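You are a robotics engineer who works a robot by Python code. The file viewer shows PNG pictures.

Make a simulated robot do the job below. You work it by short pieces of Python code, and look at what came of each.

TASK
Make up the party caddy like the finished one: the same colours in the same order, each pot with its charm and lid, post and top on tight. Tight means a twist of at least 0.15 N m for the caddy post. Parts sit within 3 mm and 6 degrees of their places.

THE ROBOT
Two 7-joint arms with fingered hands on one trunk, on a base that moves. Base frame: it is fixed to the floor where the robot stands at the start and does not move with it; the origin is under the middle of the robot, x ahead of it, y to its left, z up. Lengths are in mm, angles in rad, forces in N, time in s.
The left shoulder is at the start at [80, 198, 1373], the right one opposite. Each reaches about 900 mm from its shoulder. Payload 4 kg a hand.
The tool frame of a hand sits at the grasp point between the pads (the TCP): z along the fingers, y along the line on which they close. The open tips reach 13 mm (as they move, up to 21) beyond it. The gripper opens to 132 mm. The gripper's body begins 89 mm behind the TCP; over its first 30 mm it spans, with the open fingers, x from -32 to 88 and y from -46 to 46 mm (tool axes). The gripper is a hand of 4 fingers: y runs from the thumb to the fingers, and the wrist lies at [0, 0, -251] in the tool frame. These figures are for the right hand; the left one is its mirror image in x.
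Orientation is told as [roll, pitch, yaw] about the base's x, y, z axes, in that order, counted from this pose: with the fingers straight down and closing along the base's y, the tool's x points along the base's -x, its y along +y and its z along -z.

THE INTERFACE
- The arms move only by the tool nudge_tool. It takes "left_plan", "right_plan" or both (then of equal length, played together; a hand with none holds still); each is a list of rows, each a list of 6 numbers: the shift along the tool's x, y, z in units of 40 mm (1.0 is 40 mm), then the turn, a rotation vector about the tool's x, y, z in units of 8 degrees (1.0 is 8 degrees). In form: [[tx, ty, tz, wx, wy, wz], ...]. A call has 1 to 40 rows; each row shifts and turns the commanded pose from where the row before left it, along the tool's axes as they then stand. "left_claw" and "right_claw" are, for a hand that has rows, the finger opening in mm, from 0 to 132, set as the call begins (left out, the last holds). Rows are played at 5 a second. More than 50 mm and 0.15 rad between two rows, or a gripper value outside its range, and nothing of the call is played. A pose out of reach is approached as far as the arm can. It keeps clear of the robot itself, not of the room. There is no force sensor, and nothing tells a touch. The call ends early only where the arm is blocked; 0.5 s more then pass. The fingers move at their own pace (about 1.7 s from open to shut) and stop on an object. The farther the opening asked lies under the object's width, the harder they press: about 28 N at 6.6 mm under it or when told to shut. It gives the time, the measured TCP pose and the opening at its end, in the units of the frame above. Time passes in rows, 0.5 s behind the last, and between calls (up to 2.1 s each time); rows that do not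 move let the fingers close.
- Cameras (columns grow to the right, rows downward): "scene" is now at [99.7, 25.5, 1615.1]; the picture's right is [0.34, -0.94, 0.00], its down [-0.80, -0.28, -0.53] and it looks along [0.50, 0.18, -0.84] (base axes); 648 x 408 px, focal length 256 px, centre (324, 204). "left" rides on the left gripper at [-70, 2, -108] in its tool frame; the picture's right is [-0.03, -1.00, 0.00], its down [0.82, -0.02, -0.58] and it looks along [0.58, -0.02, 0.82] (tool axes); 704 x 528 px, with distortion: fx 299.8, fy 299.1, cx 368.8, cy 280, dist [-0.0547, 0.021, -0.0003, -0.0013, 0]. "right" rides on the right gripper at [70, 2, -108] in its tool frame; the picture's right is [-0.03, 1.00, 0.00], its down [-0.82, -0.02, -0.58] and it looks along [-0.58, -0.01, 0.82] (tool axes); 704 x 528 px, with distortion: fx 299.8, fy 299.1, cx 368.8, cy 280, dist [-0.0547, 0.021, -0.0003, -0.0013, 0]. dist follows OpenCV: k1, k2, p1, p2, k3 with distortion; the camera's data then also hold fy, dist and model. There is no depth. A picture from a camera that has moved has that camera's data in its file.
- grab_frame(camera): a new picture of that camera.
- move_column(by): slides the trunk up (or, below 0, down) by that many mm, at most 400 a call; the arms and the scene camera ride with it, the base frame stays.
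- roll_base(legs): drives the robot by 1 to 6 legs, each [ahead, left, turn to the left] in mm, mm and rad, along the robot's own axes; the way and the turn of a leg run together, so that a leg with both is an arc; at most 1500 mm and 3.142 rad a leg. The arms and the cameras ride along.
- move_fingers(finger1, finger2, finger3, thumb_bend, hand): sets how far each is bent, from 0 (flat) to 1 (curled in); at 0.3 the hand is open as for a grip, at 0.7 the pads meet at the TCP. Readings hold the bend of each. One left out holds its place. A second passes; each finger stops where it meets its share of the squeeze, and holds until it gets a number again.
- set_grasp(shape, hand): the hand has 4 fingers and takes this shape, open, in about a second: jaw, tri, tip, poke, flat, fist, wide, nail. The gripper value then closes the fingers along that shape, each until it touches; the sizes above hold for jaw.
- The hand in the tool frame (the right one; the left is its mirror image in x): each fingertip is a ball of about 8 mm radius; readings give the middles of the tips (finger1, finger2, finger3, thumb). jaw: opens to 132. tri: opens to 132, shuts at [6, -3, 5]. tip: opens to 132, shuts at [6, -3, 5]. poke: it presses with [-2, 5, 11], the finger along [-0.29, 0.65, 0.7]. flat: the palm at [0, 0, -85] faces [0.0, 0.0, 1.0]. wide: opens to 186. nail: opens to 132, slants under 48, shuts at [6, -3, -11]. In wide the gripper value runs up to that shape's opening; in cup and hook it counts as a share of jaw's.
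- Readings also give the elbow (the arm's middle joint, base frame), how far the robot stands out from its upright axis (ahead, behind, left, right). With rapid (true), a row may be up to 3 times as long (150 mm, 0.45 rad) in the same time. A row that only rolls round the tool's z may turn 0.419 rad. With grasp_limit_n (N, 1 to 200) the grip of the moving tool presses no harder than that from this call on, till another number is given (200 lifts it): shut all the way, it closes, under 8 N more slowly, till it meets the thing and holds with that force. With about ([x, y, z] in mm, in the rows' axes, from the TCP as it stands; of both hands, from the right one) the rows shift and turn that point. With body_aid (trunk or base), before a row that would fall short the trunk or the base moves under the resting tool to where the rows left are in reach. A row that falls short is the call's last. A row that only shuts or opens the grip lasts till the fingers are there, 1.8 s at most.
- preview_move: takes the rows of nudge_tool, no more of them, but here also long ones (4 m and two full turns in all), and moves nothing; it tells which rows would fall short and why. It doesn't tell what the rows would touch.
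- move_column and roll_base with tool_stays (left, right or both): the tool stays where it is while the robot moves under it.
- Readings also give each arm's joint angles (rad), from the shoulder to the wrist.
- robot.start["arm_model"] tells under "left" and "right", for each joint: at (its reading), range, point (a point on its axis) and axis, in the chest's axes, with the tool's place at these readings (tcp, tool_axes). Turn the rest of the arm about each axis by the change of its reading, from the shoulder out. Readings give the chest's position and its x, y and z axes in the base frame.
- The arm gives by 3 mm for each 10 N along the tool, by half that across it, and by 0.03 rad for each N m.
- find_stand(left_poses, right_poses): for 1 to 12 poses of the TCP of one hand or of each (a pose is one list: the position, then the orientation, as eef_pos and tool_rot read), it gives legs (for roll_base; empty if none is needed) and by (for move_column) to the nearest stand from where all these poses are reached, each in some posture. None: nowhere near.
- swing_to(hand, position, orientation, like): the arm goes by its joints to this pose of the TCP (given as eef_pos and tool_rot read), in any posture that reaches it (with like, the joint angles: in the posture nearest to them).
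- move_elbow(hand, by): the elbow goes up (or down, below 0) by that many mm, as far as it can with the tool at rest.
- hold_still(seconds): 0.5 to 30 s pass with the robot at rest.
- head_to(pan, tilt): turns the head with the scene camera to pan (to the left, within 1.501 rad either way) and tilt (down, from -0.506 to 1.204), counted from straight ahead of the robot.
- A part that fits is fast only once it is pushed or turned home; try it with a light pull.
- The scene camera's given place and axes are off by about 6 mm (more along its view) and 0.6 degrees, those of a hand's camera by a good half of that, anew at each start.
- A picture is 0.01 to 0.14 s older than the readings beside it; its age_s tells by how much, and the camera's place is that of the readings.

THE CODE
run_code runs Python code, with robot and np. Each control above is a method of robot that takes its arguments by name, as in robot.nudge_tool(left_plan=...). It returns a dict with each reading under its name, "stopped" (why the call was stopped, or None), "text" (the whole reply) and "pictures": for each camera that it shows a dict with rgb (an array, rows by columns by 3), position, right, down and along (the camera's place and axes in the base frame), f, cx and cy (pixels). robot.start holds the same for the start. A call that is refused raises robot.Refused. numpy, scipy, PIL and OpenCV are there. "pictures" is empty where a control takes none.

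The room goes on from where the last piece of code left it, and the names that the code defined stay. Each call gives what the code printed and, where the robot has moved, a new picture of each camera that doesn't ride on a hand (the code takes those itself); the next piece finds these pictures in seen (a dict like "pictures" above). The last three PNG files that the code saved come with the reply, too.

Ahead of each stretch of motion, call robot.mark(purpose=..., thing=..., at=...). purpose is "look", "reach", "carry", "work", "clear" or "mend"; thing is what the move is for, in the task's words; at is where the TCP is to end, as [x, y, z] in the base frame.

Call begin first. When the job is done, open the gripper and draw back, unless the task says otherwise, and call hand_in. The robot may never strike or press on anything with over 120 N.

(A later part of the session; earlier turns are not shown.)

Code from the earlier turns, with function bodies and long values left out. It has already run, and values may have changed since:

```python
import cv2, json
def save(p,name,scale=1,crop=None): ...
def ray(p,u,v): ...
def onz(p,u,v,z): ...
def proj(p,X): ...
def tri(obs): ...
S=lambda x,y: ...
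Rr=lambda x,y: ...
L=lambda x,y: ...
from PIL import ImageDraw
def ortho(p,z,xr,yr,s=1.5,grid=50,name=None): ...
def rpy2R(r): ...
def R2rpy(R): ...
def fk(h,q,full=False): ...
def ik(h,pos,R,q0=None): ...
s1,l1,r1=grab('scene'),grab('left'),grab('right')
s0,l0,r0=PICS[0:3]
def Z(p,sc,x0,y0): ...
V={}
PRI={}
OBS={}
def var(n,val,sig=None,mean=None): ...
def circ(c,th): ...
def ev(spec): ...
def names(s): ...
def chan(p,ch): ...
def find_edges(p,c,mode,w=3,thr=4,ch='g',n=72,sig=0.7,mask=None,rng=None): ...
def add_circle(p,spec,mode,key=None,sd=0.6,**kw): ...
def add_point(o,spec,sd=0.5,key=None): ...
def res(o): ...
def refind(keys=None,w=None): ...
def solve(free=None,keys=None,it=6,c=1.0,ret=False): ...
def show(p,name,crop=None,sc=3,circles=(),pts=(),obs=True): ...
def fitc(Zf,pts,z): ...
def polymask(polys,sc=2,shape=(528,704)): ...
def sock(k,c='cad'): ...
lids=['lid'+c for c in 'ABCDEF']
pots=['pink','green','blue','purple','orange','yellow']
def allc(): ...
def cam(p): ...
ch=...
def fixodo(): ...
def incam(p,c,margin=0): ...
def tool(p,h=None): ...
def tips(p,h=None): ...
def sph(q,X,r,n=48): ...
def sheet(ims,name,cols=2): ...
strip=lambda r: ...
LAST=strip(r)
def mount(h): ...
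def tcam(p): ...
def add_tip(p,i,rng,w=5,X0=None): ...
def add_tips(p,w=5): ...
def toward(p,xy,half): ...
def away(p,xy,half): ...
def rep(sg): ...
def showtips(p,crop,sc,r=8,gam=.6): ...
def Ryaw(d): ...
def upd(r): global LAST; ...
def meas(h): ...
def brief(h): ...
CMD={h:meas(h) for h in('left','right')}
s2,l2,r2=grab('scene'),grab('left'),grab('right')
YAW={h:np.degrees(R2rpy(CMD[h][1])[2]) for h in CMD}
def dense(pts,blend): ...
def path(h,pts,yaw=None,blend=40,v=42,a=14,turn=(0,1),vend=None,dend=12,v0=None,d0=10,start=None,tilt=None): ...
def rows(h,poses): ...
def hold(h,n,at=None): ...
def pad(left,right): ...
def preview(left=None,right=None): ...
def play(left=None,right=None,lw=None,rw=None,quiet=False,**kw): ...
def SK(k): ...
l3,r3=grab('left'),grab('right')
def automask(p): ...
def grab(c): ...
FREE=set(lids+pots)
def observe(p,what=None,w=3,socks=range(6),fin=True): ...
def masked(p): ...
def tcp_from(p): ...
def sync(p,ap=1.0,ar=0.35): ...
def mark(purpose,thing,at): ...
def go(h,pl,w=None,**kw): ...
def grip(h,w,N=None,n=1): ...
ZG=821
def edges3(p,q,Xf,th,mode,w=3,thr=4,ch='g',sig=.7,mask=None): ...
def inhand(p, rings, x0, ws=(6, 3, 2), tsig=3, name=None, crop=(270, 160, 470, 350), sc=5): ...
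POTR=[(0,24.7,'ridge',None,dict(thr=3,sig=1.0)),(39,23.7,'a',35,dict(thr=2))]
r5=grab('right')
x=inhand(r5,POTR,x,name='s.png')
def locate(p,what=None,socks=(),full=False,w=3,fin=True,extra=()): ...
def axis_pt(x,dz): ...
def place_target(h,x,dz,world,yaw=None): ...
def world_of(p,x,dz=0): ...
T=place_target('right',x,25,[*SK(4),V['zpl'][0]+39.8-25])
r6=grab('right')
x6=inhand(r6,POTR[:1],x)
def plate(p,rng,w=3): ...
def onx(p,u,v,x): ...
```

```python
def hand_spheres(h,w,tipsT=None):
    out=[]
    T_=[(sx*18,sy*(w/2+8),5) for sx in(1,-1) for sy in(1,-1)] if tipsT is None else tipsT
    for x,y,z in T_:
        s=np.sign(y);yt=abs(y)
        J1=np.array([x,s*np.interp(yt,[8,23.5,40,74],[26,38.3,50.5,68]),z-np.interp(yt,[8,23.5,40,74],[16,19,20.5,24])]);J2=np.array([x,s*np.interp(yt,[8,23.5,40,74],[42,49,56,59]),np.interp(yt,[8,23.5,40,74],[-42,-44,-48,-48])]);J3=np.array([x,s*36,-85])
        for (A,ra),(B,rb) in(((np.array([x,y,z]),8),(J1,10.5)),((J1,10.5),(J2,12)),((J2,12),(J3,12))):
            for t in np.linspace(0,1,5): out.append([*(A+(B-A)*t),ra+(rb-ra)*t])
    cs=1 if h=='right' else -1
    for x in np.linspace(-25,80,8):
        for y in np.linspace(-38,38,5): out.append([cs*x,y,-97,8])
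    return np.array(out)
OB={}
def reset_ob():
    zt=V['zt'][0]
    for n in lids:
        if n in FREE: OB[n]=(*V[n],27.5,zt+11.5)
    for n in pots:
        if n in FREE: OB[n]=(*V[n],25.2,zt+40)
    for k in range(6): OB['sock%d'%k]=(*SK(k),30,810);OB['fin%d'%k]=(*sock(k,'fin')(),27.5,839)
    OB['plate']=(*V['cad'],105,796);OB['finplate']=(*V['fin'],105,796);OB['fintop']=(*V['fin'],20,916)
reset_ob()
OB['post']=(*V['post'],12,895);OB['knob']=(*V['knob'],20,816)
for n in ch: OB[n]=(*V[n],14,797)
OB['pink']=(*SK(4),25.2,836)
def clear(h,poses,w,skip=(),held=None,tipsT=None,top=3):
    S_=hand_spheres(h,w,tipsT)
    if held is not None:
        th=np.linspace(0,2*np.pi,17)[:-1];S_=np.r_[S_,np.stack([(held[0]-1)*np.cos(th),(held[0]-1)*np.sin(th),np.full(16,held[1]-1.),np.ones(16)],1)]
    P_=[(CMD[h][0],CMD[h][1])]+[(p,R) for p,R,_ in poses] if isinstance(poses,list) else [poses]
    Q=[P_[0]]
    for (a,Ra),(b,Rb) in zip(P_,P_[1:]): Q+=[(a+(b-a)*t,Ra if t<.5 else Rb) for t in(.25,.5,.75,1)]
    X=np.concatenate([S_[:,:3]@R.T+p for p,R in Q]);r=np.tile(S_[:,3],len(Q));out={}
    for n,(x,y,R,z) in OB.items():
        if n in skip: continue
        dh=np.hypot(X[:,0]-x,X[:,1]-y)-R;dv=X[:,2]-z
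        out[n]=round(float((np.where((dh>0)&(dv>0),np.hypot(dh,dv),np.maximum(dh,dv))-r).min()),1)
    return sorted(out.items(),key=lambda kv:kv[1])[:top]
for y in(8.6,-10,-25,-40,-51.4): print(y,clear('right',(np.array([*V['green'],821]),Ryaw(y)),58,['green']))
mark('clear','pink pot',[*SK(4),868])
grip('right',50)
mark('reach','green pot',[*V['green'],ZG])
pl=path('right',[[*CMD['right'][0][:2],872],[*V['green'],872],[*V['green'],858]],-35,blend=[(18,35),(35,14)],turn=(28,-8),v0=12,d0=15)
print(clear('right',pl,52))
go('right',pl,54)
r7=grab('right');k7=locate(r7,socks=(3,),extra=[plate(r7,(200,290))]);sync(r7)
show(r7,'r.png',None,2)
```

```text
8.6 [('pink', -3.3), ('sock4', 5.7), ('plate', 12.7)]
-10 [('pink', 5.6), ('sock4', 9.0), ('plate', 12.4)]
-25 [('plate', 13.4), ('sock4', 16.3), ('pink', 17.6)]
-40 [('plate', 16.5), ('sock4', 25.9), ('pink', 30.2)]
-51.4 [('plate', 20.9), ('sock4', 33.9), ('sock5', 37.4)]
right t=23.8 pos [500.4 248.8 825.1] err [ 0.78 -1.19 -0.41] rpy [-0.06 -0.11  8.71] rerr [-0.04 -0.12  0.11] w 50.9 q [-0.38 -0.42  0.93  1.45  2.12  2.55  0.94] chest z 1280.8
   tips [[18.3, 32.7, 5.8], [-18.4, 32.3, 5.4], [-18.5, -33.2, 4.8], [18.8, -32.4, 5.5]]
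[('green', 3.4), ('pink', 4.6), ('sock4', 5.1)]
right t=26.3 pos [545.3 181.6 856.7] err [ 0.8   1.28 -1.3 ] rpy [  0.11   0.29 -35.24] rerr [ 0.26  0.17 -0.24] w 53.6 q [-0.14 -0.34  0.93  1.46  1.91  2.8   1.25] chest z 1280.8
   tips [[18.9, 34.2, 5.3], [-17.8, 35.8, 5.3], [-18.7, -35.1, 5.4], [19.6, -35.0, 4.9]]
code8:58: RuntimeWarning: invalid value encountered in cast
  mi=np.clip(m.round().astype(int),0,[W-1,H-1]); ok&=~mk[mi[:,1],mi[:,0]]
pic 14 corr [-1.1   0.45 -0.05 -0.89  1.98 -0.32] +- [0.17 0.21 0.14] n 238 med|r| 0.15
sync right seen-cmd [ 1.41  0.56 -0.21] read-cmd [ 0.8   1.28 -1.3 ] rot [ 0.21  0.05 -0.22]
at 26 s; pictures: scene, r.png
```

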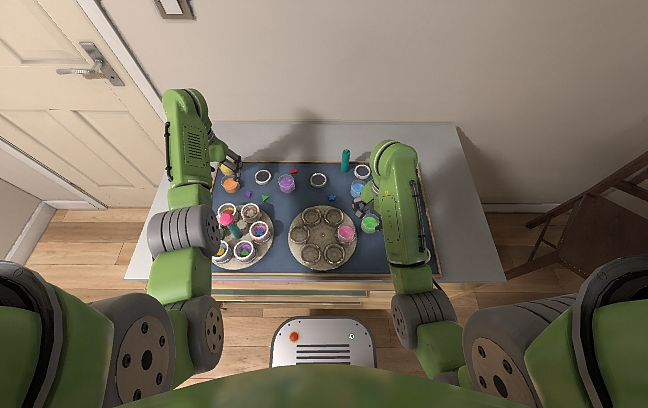

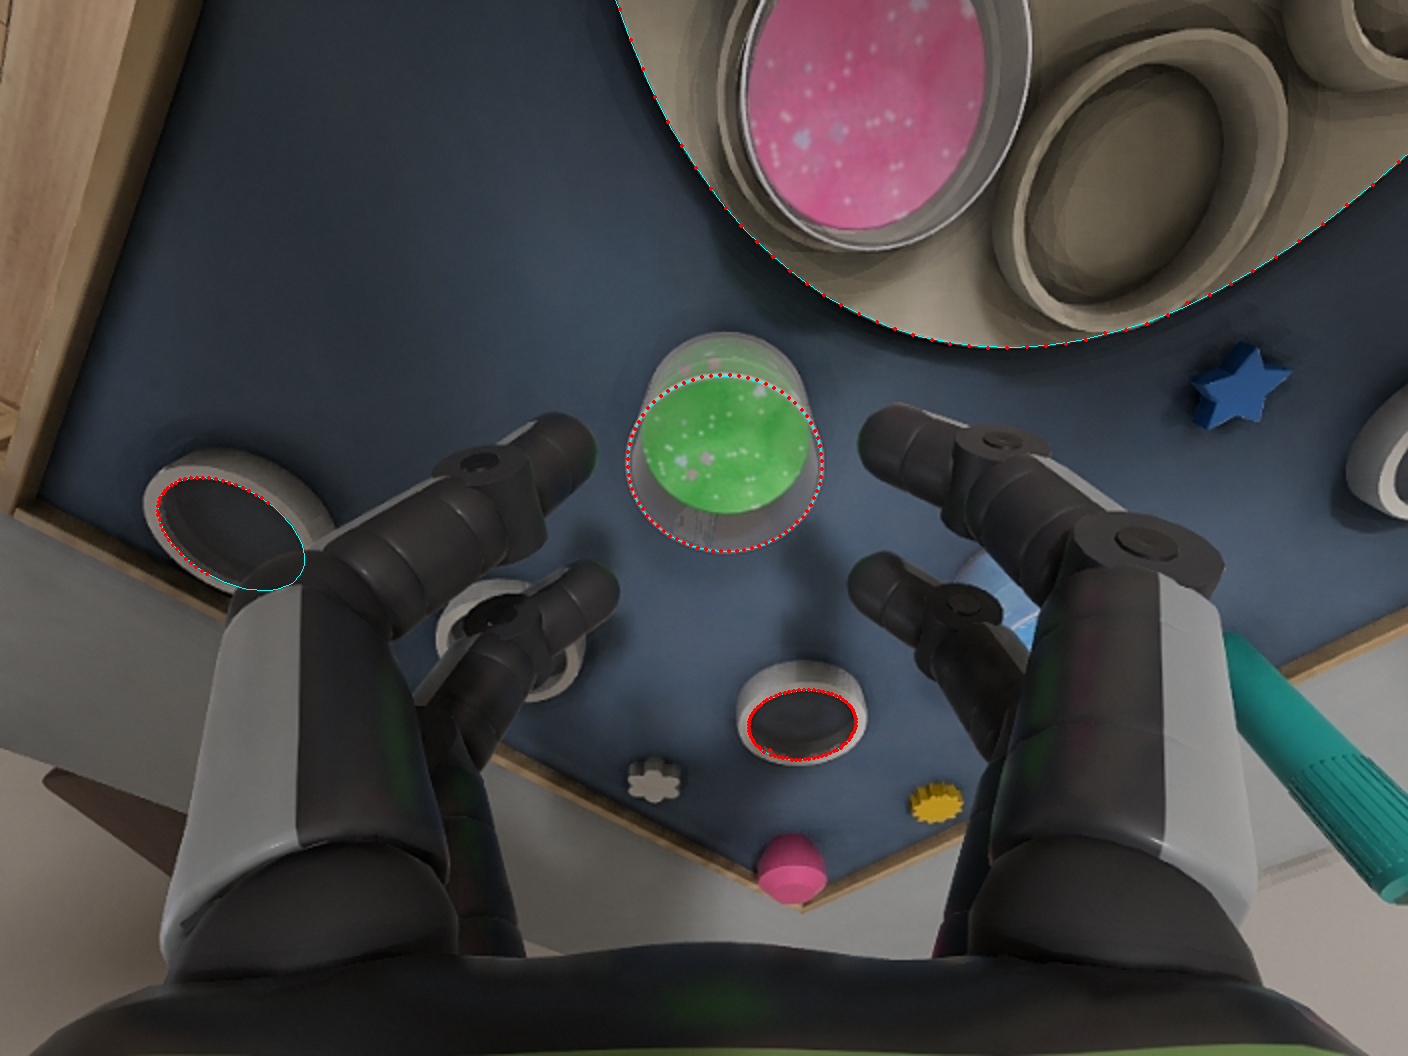

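```python
RIM=POTR[:1]
def pick_pot(h,n):
    grip(h,20,15);FREE.discard(n);OB.pop(n,None)
    assert 28<LAST[h+'_width']<42
def carry_pot(h,n,k,yaw,zc=886,via=(),socks=(),rngs=()):
    mark('carry',n+' pot to its socket',[*SK(k),827])
    pl=path(h,[[*CMD[h][0][:2],zc]]+[[*v_,zc] for v_ in via]+[[*SK(k),zc],[*SK(k),852]],yaw,blend=[(35,45)]+[80]*len(via)+[(50,24)],turn=(25,-25))
    print(clear(h,pl,36,held=(25,32)))
    assert clear(h,pl,36,held=(25,32),skip=['plate'])[0][1]>3
    go(h,pl)
    p=grab(h);x=inhand(p,RIM,[0,0,-8]);return p,x
def seat_pot(h,n,k,x):
    T=place_target(h,x,25,[*SK(k),V['zpl'][0]+39.8-25])
    go(h,path(h,[T+[0,0,17],T-[0,0,1.5]],blend=3,v=10,a=8,vend=5,dend=8))
    p=grab(h);x=inhand(p,RIM,x);OB[n]=(*SK(k),25.2,836);return p,x
go('right',path('right',[[*V['green'],845],[*V['green'],ZG]],blend=5,v=22,a=10))
pick_pot('right','green')
p,x=carry_pot('right','green',1,-20)
locate(p,socks=(0,2,3),extra=[plate(p,(30,190))]);sync(p);show(p,'r.png',None,2)
```

```text
right t=27.5 pos [544.  179.8 819. ] err [-0.5  -0.52 -2.  ] rpy [  0.29   0.06 -35.12] rerr [ 0.27 -0.12 -0.12] w 53.6 q [-0.14 -0.26  0.69  1.56  2.05  2.64  1.39] chest z 1280.8
   tips [[18.9, 34.2, 5.3], [-17.8, 35.8, 5.3], [-18.7, -35.1, 5.4], [19.6, -35.0, 4.9]]
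right t=28.8 pos [543.5 180.  819. ] err [-1.   -0.32 -2.  ] rpy [  0.29   0.06 -35.12] rerr [ 0.27 -0.12 -0.12] w 34.4 q [-0.14 -0.26  0.69  1.56  2.05  2.64  1.39] chest z 1280.8
   tips [[17.9, 23.6, 3.7], [-18.5, 24.1, 5.1], [-18.0, -23.0, 4.5], [19.2, -23.8, 5.3]]
[('sock1', 10.0), ('pink', 15.0), ('plate', 17.8)]
right t=31.3 pos [476.1 390.  852.5] err [-1.98  1.29  0.5 ] rpy [ -0.23   0.06 -20.  ] rerr [-0.2   0.13  0.  ] w 35.2 q [-0.7  -0.04  0.71  1.36  1.95  2.75  1.58] chest z 1280.8
   tips [[17.6, 23.3, 3.6], [-18.5, 24.1, 5.1], [-17.6, -24.0, 4.1], [18.8, -22.9, 4.6]]
inhand [ 0.1   0.34 -9.16  0.22 -0.04] rms 0.06 [90]
pic 15 corr [-0.6   0.23  0.79 -2.4   1.98 -0.09] +- [0.18 0.22 0.09] n 340 med|r| 0.16
sync right seen-cmd [-0.61 -0.15  0.58] read-cmd [-1.98  1.29  0.5 ] rot [-0.24  0.06 -0.08]
at 31 s; pictures: scene, r.png
```

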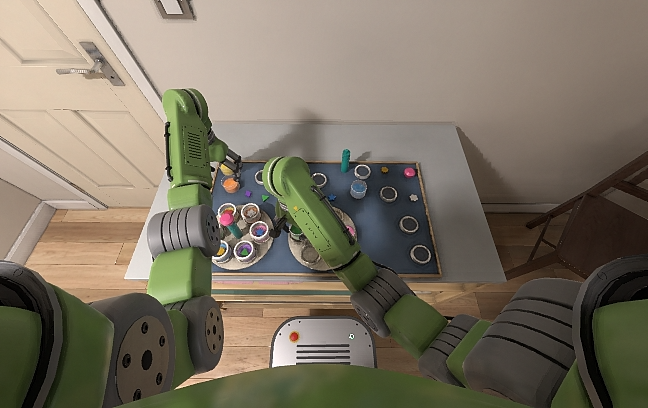

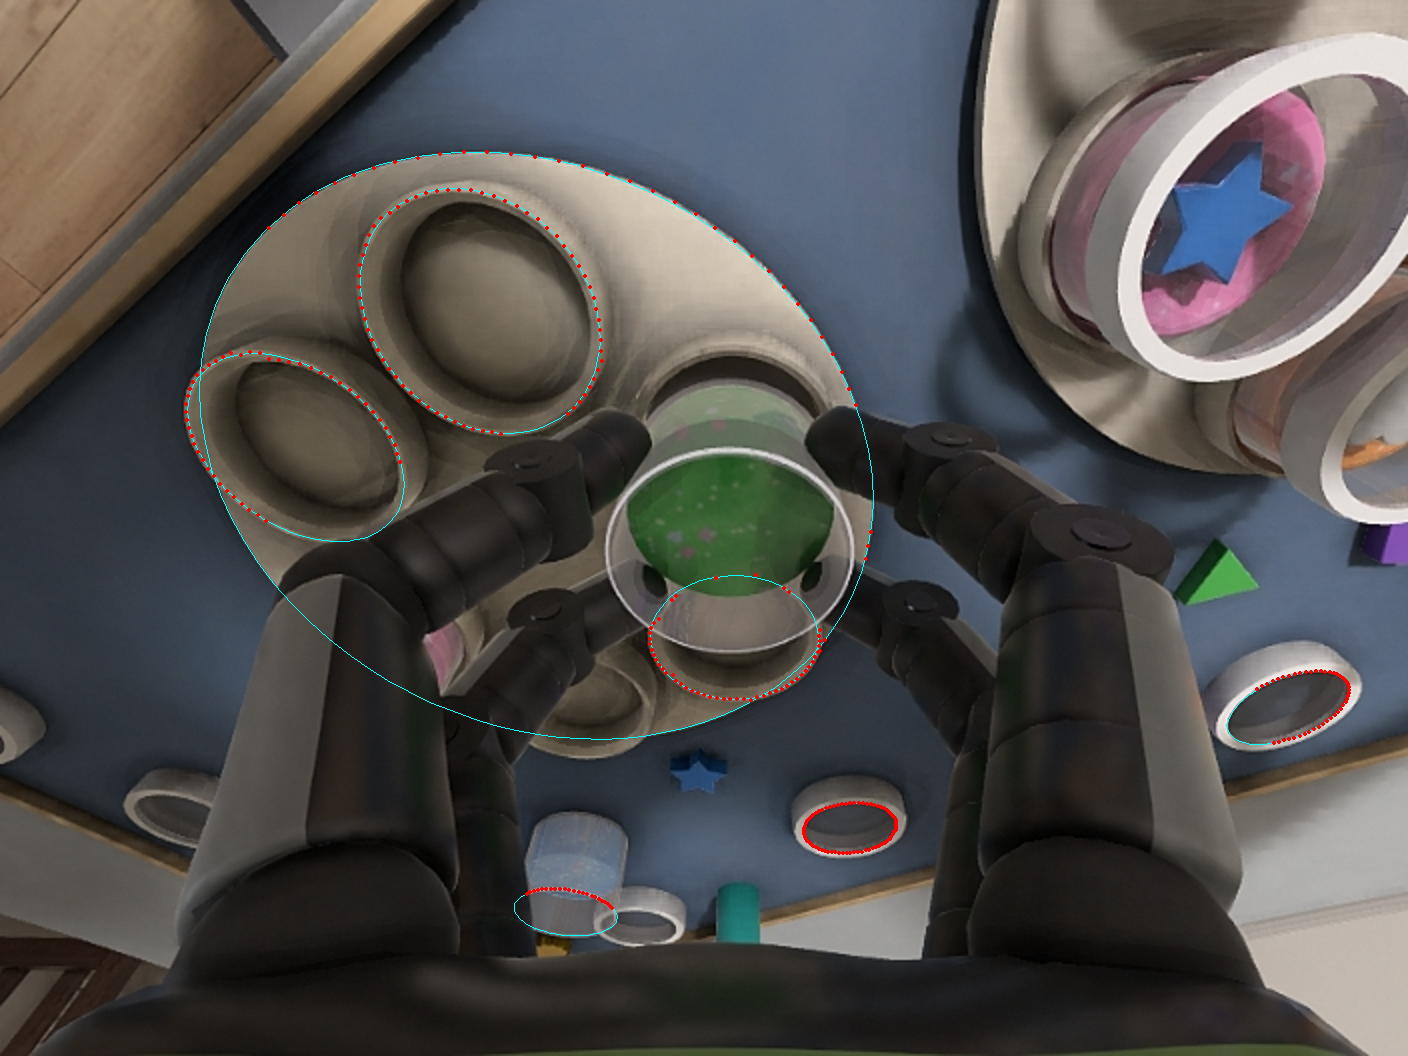

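```python
import warnings;warnings.filterwarnings('ignore')
r8=p
def check_seat(p,x,k,**kw):
    locate(p,**kw);W=world_of(p,x);print('RIM',W,'off',W[:2]-SK(k));return W
p,x=seat_pot('right','green',1,x)
W=check_seat(p,x,1,socks=(2,3),extra=[plate(p,(30,190))])
assert abs(W[2]-835.7)<1.2
def next_grasp(h,n,xy,yaw,zg=ZG,w=56,zc=872,via=(),thing=None,wopen=50,zstop=None):
    mark('reach',thing or n+' pot',[*xy,zg])
    pl=path(h,[[*CMD[h][0][:2],zc]]+[[*v_,zc] for v_ in via]+[[*xy,zc],[*xy,zg if zstop is None else zstop]],yaw,blend=[(18,40)]+[80]*len(via)+[(45,22)],turn=(28,-32),v0=14,d0=15,vend=14,dend=25)
    c=clear(h,pl,w);print(c);assert c[0][1]>2.5
    go(h,pl,w)
mark('clear','green pot',[*SK(1),872]);grip('right',52)
next_grasp('right','blue',V['blue'],8.6)
pick_pot('right','blue')
p,x=carry_pot('right','blue',2,8.6)
locate(p,socks=(3,),extra=[plate(p,(100,230))]);sync(p);show(p,'r.png',None,2)
```

```text
right t=32.8 pos [477.6 389.5 826.1] err [-0.48  1.04  1.18] rpy [  0.4   -0.17 -19.94] rerr [ 0.32 -0.3   0.06] w 34.7 q [-0.69 -0.01  0.58  1.41  2.1   2.58  1.73] chest z 1282.2
   tips [[17.6, 23.3, 3.6], [-18.5, 24.1, 5.1], [-18.2, -22.9, 4.0], [18.8, -22.9, 4.6]]
inhand [ 0.08  0.27 -9.41  0.49  0.03] rms 0.08 [90]
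pic 16 corr [ 0.26 -0.62 -0.58 -1.63  1.82  0.63] +- [0.18 0.2  0.09] n 258 med|r| 0.18
RIM [477.61 389.02 835.59] off [-0.47  0.31]
right t=34.0 pos [477.9 389.1 824.3] err [-0.18  0.64 -0.62] rpy [  0.23  -0.17 -20.  ] rerr [ 0.16 -0.24  0.  ] w 52.7 q [-0.69 -0.01  0.57  1.41  2.1   2.57  1.73] chest z 1282.4
   tips [[18.5, 33.6, 4.8], [-17.7, 33.4, 4.8], [-18.2, -34.3, 5.5], [18.8, -34.1, 5.3]]
[('sock2', 1.9), ('sock1', 6.1), ('green', 6.8)]
Traceback (most recent call last):
  File "code26", line 15, in <module>
    next_grasp('right','blue',V['blue'],8.6)
    ~~~~~~~~~~^^^^^^^^^^^^^^^^^^^^^^^^^^^^^^
  File "code26", line 12, in next_grasp
    c=clear(h,pl,w);print(c);assert c[0][1]>2.5
                                    ^^^^^^^^^^^
AssertionError
at 34 s; pictures: scene
```

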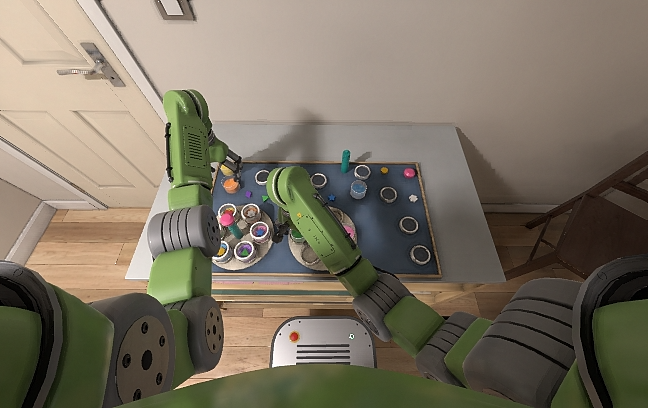

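```python
SOCKS=['sock%d'%k for k in range(6)]
def next_grasp(h,n,xy,yaw,zg=ZG,w=56,zc=872,via=(),thing=None,zstop=None):
    mark('reach',thing or n+' pot',[*xy,zg])
    pl=path(h,[[*CMD[h][0][:2],zc]]+[[*v_,zc] for v_ in via]+[[*xy,zc],[*xy,zg if zstop is None else zstop]],yaw,blend=[(18,40)]+[80]*len(via)+[(45,22)],turn=(28,-32),v0=14,d0=15,vend=14,dend=25)
    c=clear(h,pl,w,skip=SOCKS);print(c);assert c[0][1]>2.5
    go(h,pl,w)
next_grasp('right','blue',V['blue'],8.6)
pick_pot('right','blue')
p,x=carry_pot('right','blue',2,8.6)
locate(p,socks=(3,),extra=[plate(p,(100,230))]);sync(p);show(p,'r.png',None,2)
```

```text
[('green', 6.8), ('blue', 7.0), ('plate', 15.9)]
right t=36.8 pos [664.6 226.7 819.6] err [-0.15  0.46 -1.4 ] rpy [-0.11  0.06  8.71] rerr [-0.12  0.04  0.11] w 55.9 q [-0.16  0.2   0.6   1.05  2.26  2.35  0.86] chest z 1277.9
   tips [[17.5, 35.9, 5.0], [-17.8, 35.6, 4.9], [-17.9, -36.5, 5.6], [19.4, -35.6, 4.3]]
right t=38.1 pos [664.4 226.8 819.8] err [-0.35  0.56 -1.2 ] rpy [ 0.   -0.06  8.71] rerr [ 0.01 -0.06  0.11] w 34.1 q [-0.16  0.2   0.6   1.05  2.26  2.35  0.86] chest z 1277.9
   tips [[17.4, 24.4, 4.6], [-18.4, 22.2, 5.5], [-18.2, -23.0, 5.1], [19.3, -24.0, 4.6]]
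[('sock2', 10.0), ('green', 13.5), ('pink', 18.3)]
right t=40.7 pos [422.2 346.9 851.6] err [-0.96  1.72 -0.4 ] rpy [-0.11 -0.06  8.71] rerr [-0.1  -0.07  0.11] w 33.8 q [-0.74 -0.35  0.9   1.51  1.89  2.81  1.06] chest z 1278.1
   tips [[17.0, 23.8, 4.4], [-18.4, 22.2, 5.5], [-18.2, -23.0, 5.1], [19.3, -24.0, 4.6]]
inhand [ 0.81  0.04 -8.89 -0.13 -0.38] rms 0.07 [90]
pic 17 corr [-0.42 -0.46 -0.01 -1.   -0.57  0.84] +- [0.35 0.33 0.23] n 123 med|r| 0.16
sync right seen-cmd [-0.45  0.56 -1.39] read-cmd [-0.96  1.72 -0.4 ] rot [-0.1  -0.09  0.01]
at 41 s; pictures: scene, r.png
```

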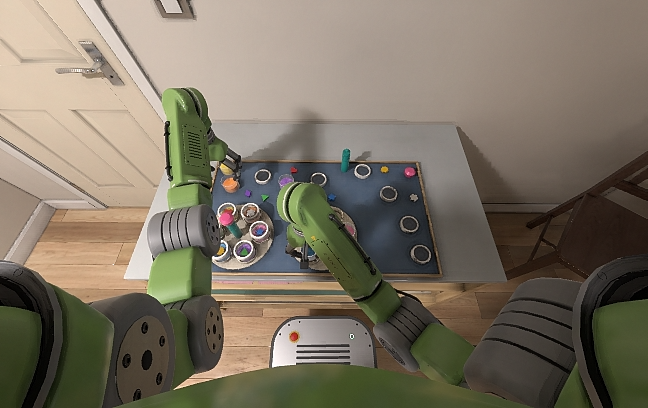

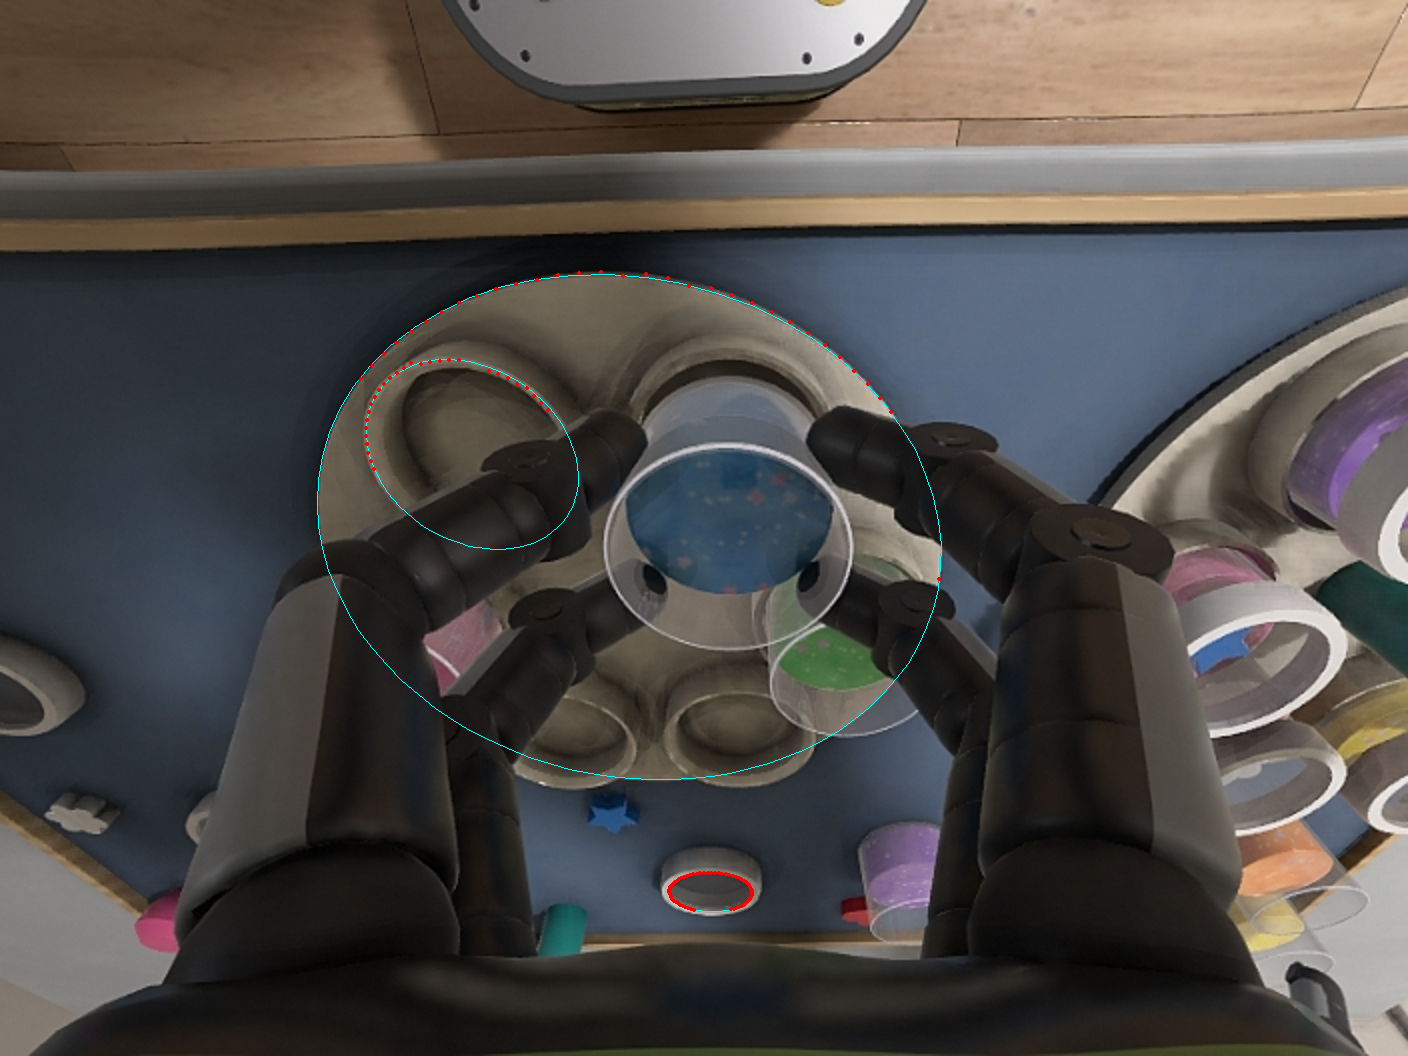

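```python
r9=p
p,x=seat_pot('right','blue',2,x)
W=check_seat(p,x,2,socks=(3,),extra=[plate(p,(100,230))])
def orth(p,c,z,half=22,s=9,label=''):
    im=ortho(cam(p),z,(c[0]-half,c[0]+half),(c[1]-half,c[1]+half),s,grid=10)
    ImageDraw.Draw(im).text((5,im.height-14),'%s p%d'%(label,p['id']),fill=(255,255,255));return im
zc=796
sheet([orth(l3,V['tria'],zc,label='tria'),orth(r8,V['tria'],zc),orth(l3,V['diam'],zc),orth(r5,V['tria'],zc),
       orth(r7,V['star'],zc,label='star'),orth(r5,V['star'],zc),orth(r1,V['star'],zc),orth(r1,V['heart'],zc),
       orth(r7,V['flower'],zc),orth(r3,V['flower'],zc),orth(r7,V['sun'],zc),orth(r3,V['sun'],zc)],'s.png',4)
F=lambda k:sock(k,'fin')()
sheet([orth(l1,F(1),824),orth(l2,F(1),824),orth(l1,F(2),824),orth(l2,F(2),824),orth(l1,F(3),824),orth(l0,F(3),824),orth(r8,F(4),824),orth(r1,F(4),824),orth(s1,F(0),824),orth(s2,F(0),824),orth(s1,F(5),824),orth(s2,F(5),824)],'l.png',4)
```

```text
right t=41.8 pos [424.1 346.  826.3] err [0.29 0.82 1.12] rpy [-0.11 -0.06  8.71] rerr [-0.1  -0.07  0.11] w 33.8 q [-0.73 -0.33  0.81  1.51  2.05  2.63  1.22] chest z 1279.4
   tips [[17.0, 23.8, 4.4], [-18.4, 22.2, 5.5], [-18.2, -23.0, 5.1], [19.3, -24.0, 4.6]]
inhand [ 0.8   0.02 -8.89 -0.19 -0.39] rms 0.07 [90]
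pic 18 corr [ 0.18 -0.32  0.68  0.27 -0.08  1.69] +- [0.36 0.32 0.32] n 58 med|r| 0.71
RIM [422.82 344.97 835.27] off [-0.34 -0.2 ]
at 42 s; pictures: scene, s.png, l.png
```

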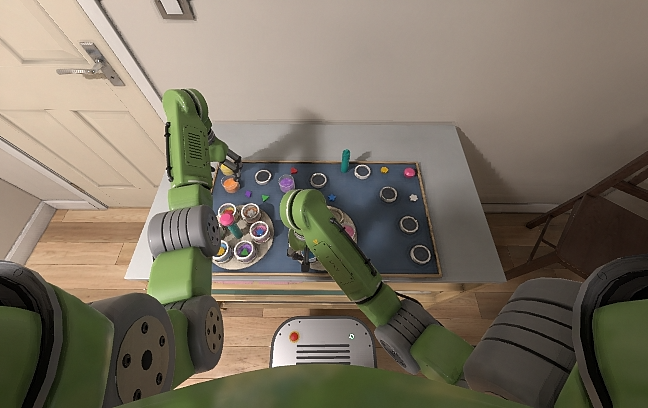

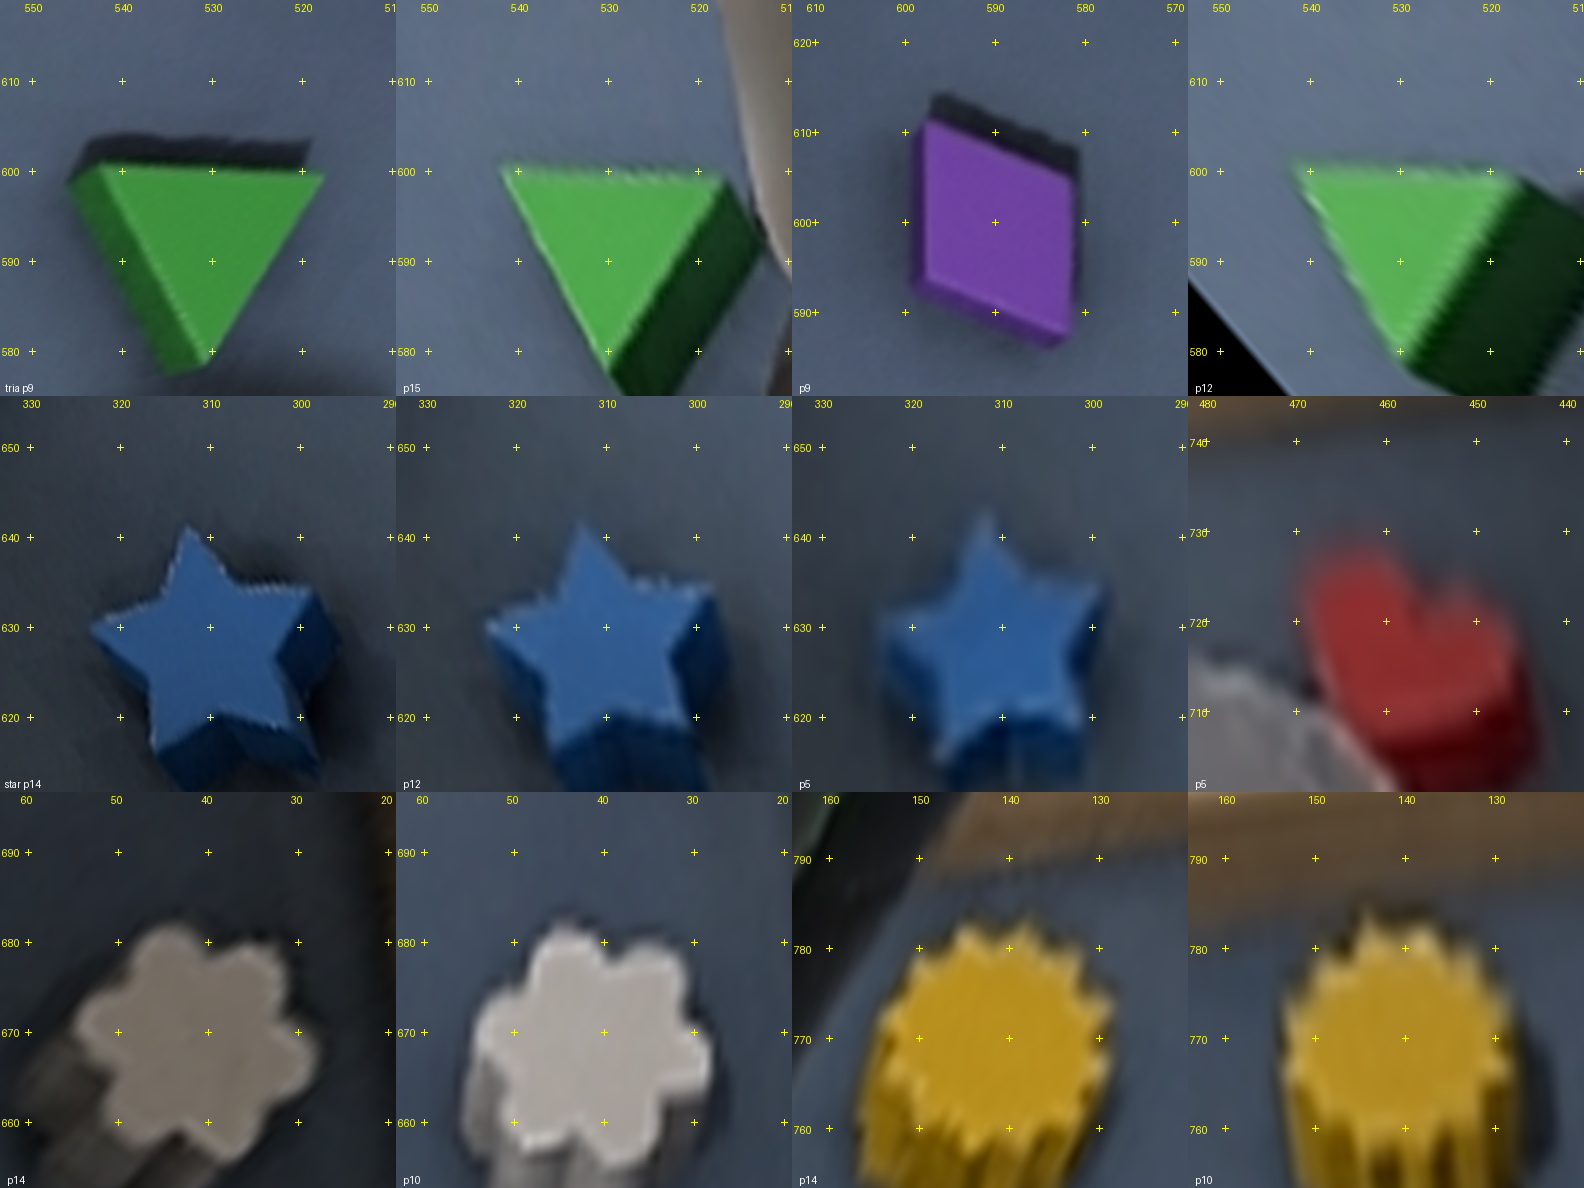

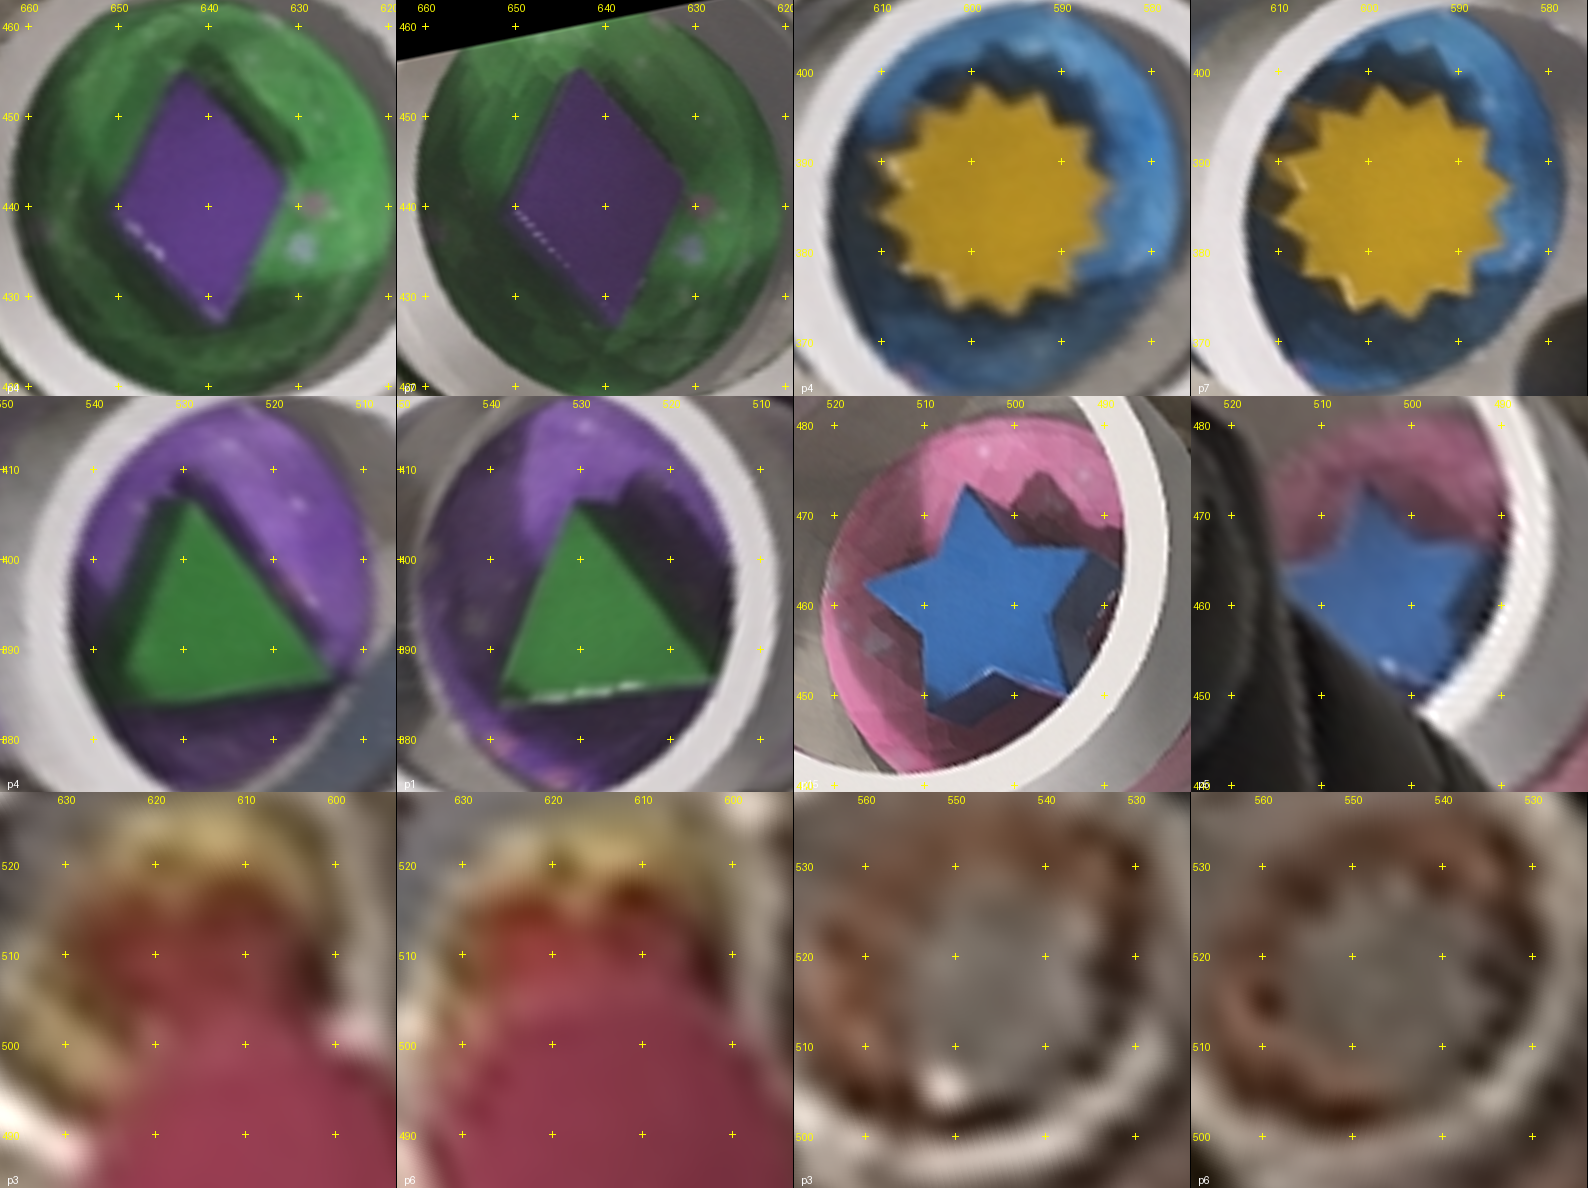

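```python
for k in [k for k,o in OBS.items() if o['t']=='p' and 'zc' in o['deps']]: del OBS[k]
V['zc'][0]=796
for n,xy in dict(tria=(593.2,530),diam=(599.3,589.7),star=(628,310.7),heart=(718,458),flower=(668.9,41.4),sun=(770.3,141.3)).items(): V[n]=np.array(xy,float);OB[n]=(*xy,14,796)
mark('clear','blue pot',[*SK(2),872]);grip('right',50)
mark('reach','orange pot (left hand), flower charm (right hand)',[*V['orange'],ZG])
PR=path('right',[[*CMD['right'][0][:2],875],[*V['flower'],875],[*V['flower'],850]],79.5,blend=[(18,40),(60,22)],turn=(28,-10),v0=14,d0=15)
PL=path('left',[[*V['orange'],850],[*V['orange'],ZG]],blend=8,v=18,a=8)
print(clear('right',PR,50,skip=SOCKS),clear('left',PL,56))
PL=hold('left',len(PR)-len(PL))+PL
play(PL,PR,lw=56)
r10=grab('right')
pick_pot('left','orange')
p,x=carry_pot('left','orange',5,-171.4)
locate(p,socks=(0,3),extra=[]);sync(p);show(p,'l.png',None,2);show(r10,'r.png',None,2)
```

```text
right t=43.3 pos [423.6 345.9 824.7] err [-0.21  0.72 -0.48] rpy [-0.11 -0.06  8.71] rerr [-0.1  -0.07  0.11] w 50.3 q [-0.73 -0.33  0.8   1.52  2.06  2.62  1.23] chest z 1279.2
   tips [[18.4, 33.0, 4.9], [-17.5, 32.8, 5.1], [-17.5, -33.5, 4.8], [17.7, -32.0, 5.3]]
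[('blue', 4.0), ('green', 7.7), ('plate', 16.2)] [('orange', 7.0), ('diam', 15.1), ('yellow', 22.4)]
left t=46.6 pos [620.5 652.6 819.2] err [ 0.97  0.19 -1.8 ] rpy [   0.06   -0.06 -171.37] rerr [-0.07  0.05  0.03] w 55.6 q [0.21 0.23 0.88 0.57 2.44 2.07 0.65] chest z 1279.9
   tips [[-18.9, 35.4, 4.9], [17.9, 36.1, 5.4], [18.1, -36.5, 5.4], [-18.5, -36.3, 5.4]]
right t=46.6 pos [669.   43.4 849.9] err [ 0.1  2.  -0.1] rpy [ 0.17 -0.29 79.81] rerr [0.31 0.12 0.31] w 51.3 q [ 0.23 -0.04  1.11  0.74  2.32  2.28 -0.72] chest z 1279.9
   tips [[18.4, 33.0, 4.9], [-17.5, 32.8, 5.1], [-17.5, -33.5, 4.8], [18.7, -32.3, 5.4]]
left t=47.7 pos [620.7 652.6 818.8] err [ 1.17  0.19 -2.2 ] rpy [   0.06   -0.17 -171.37] rerr [-0.08  0.16  0.03] w 34.2 q [0.21 0.23 0.88 0.57 2.44 2.07 0.65] chest z 1279.8
   tips [[-17.9, 23.7, 4.9], [18.2, 24.1, 3.5], [18.5, -23.4, 5.3], [-18.5, -23.6, 4.6]]
[('sock5', 10.0), ('pink', 13.5), ('sock0', 18.5)]
left t=51.6 pos [553.9 292.5 847.2] err [ 0.41 -1.09 -4.8 ] rpy [  -0.06   -0.17 -171.31] rerr [0.03 0.18 0.09] w 34.0 q [-0.56 -0.09  1.06  0.91  2.23  2.4   1.21] chest z 1275.1
   tips [[-17.9, 23.7, 4.9], [18.1, 23.4, 3.7], [18.5, -23.4, 5.3], [-18.5, -23.6, 4.6]]
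inhand [ 0.05 -0.09 -9.41 -0.58  0.24] rms 0.08 [90]
pic 20 corr [-0.64 -0.58  0.05 -1.7  -1.48 -0.37] +- [0.15 0.17 0.09] n 206 med|r| 0.17
sync left seen-cmd [-0.41 -1.85 -2.79] read-cmd [ 0.41 -1.09 -4.8 ] rot [0.02 0.04 0.1 ]
at 52 s; pictures: scene, l.png, r.png
```

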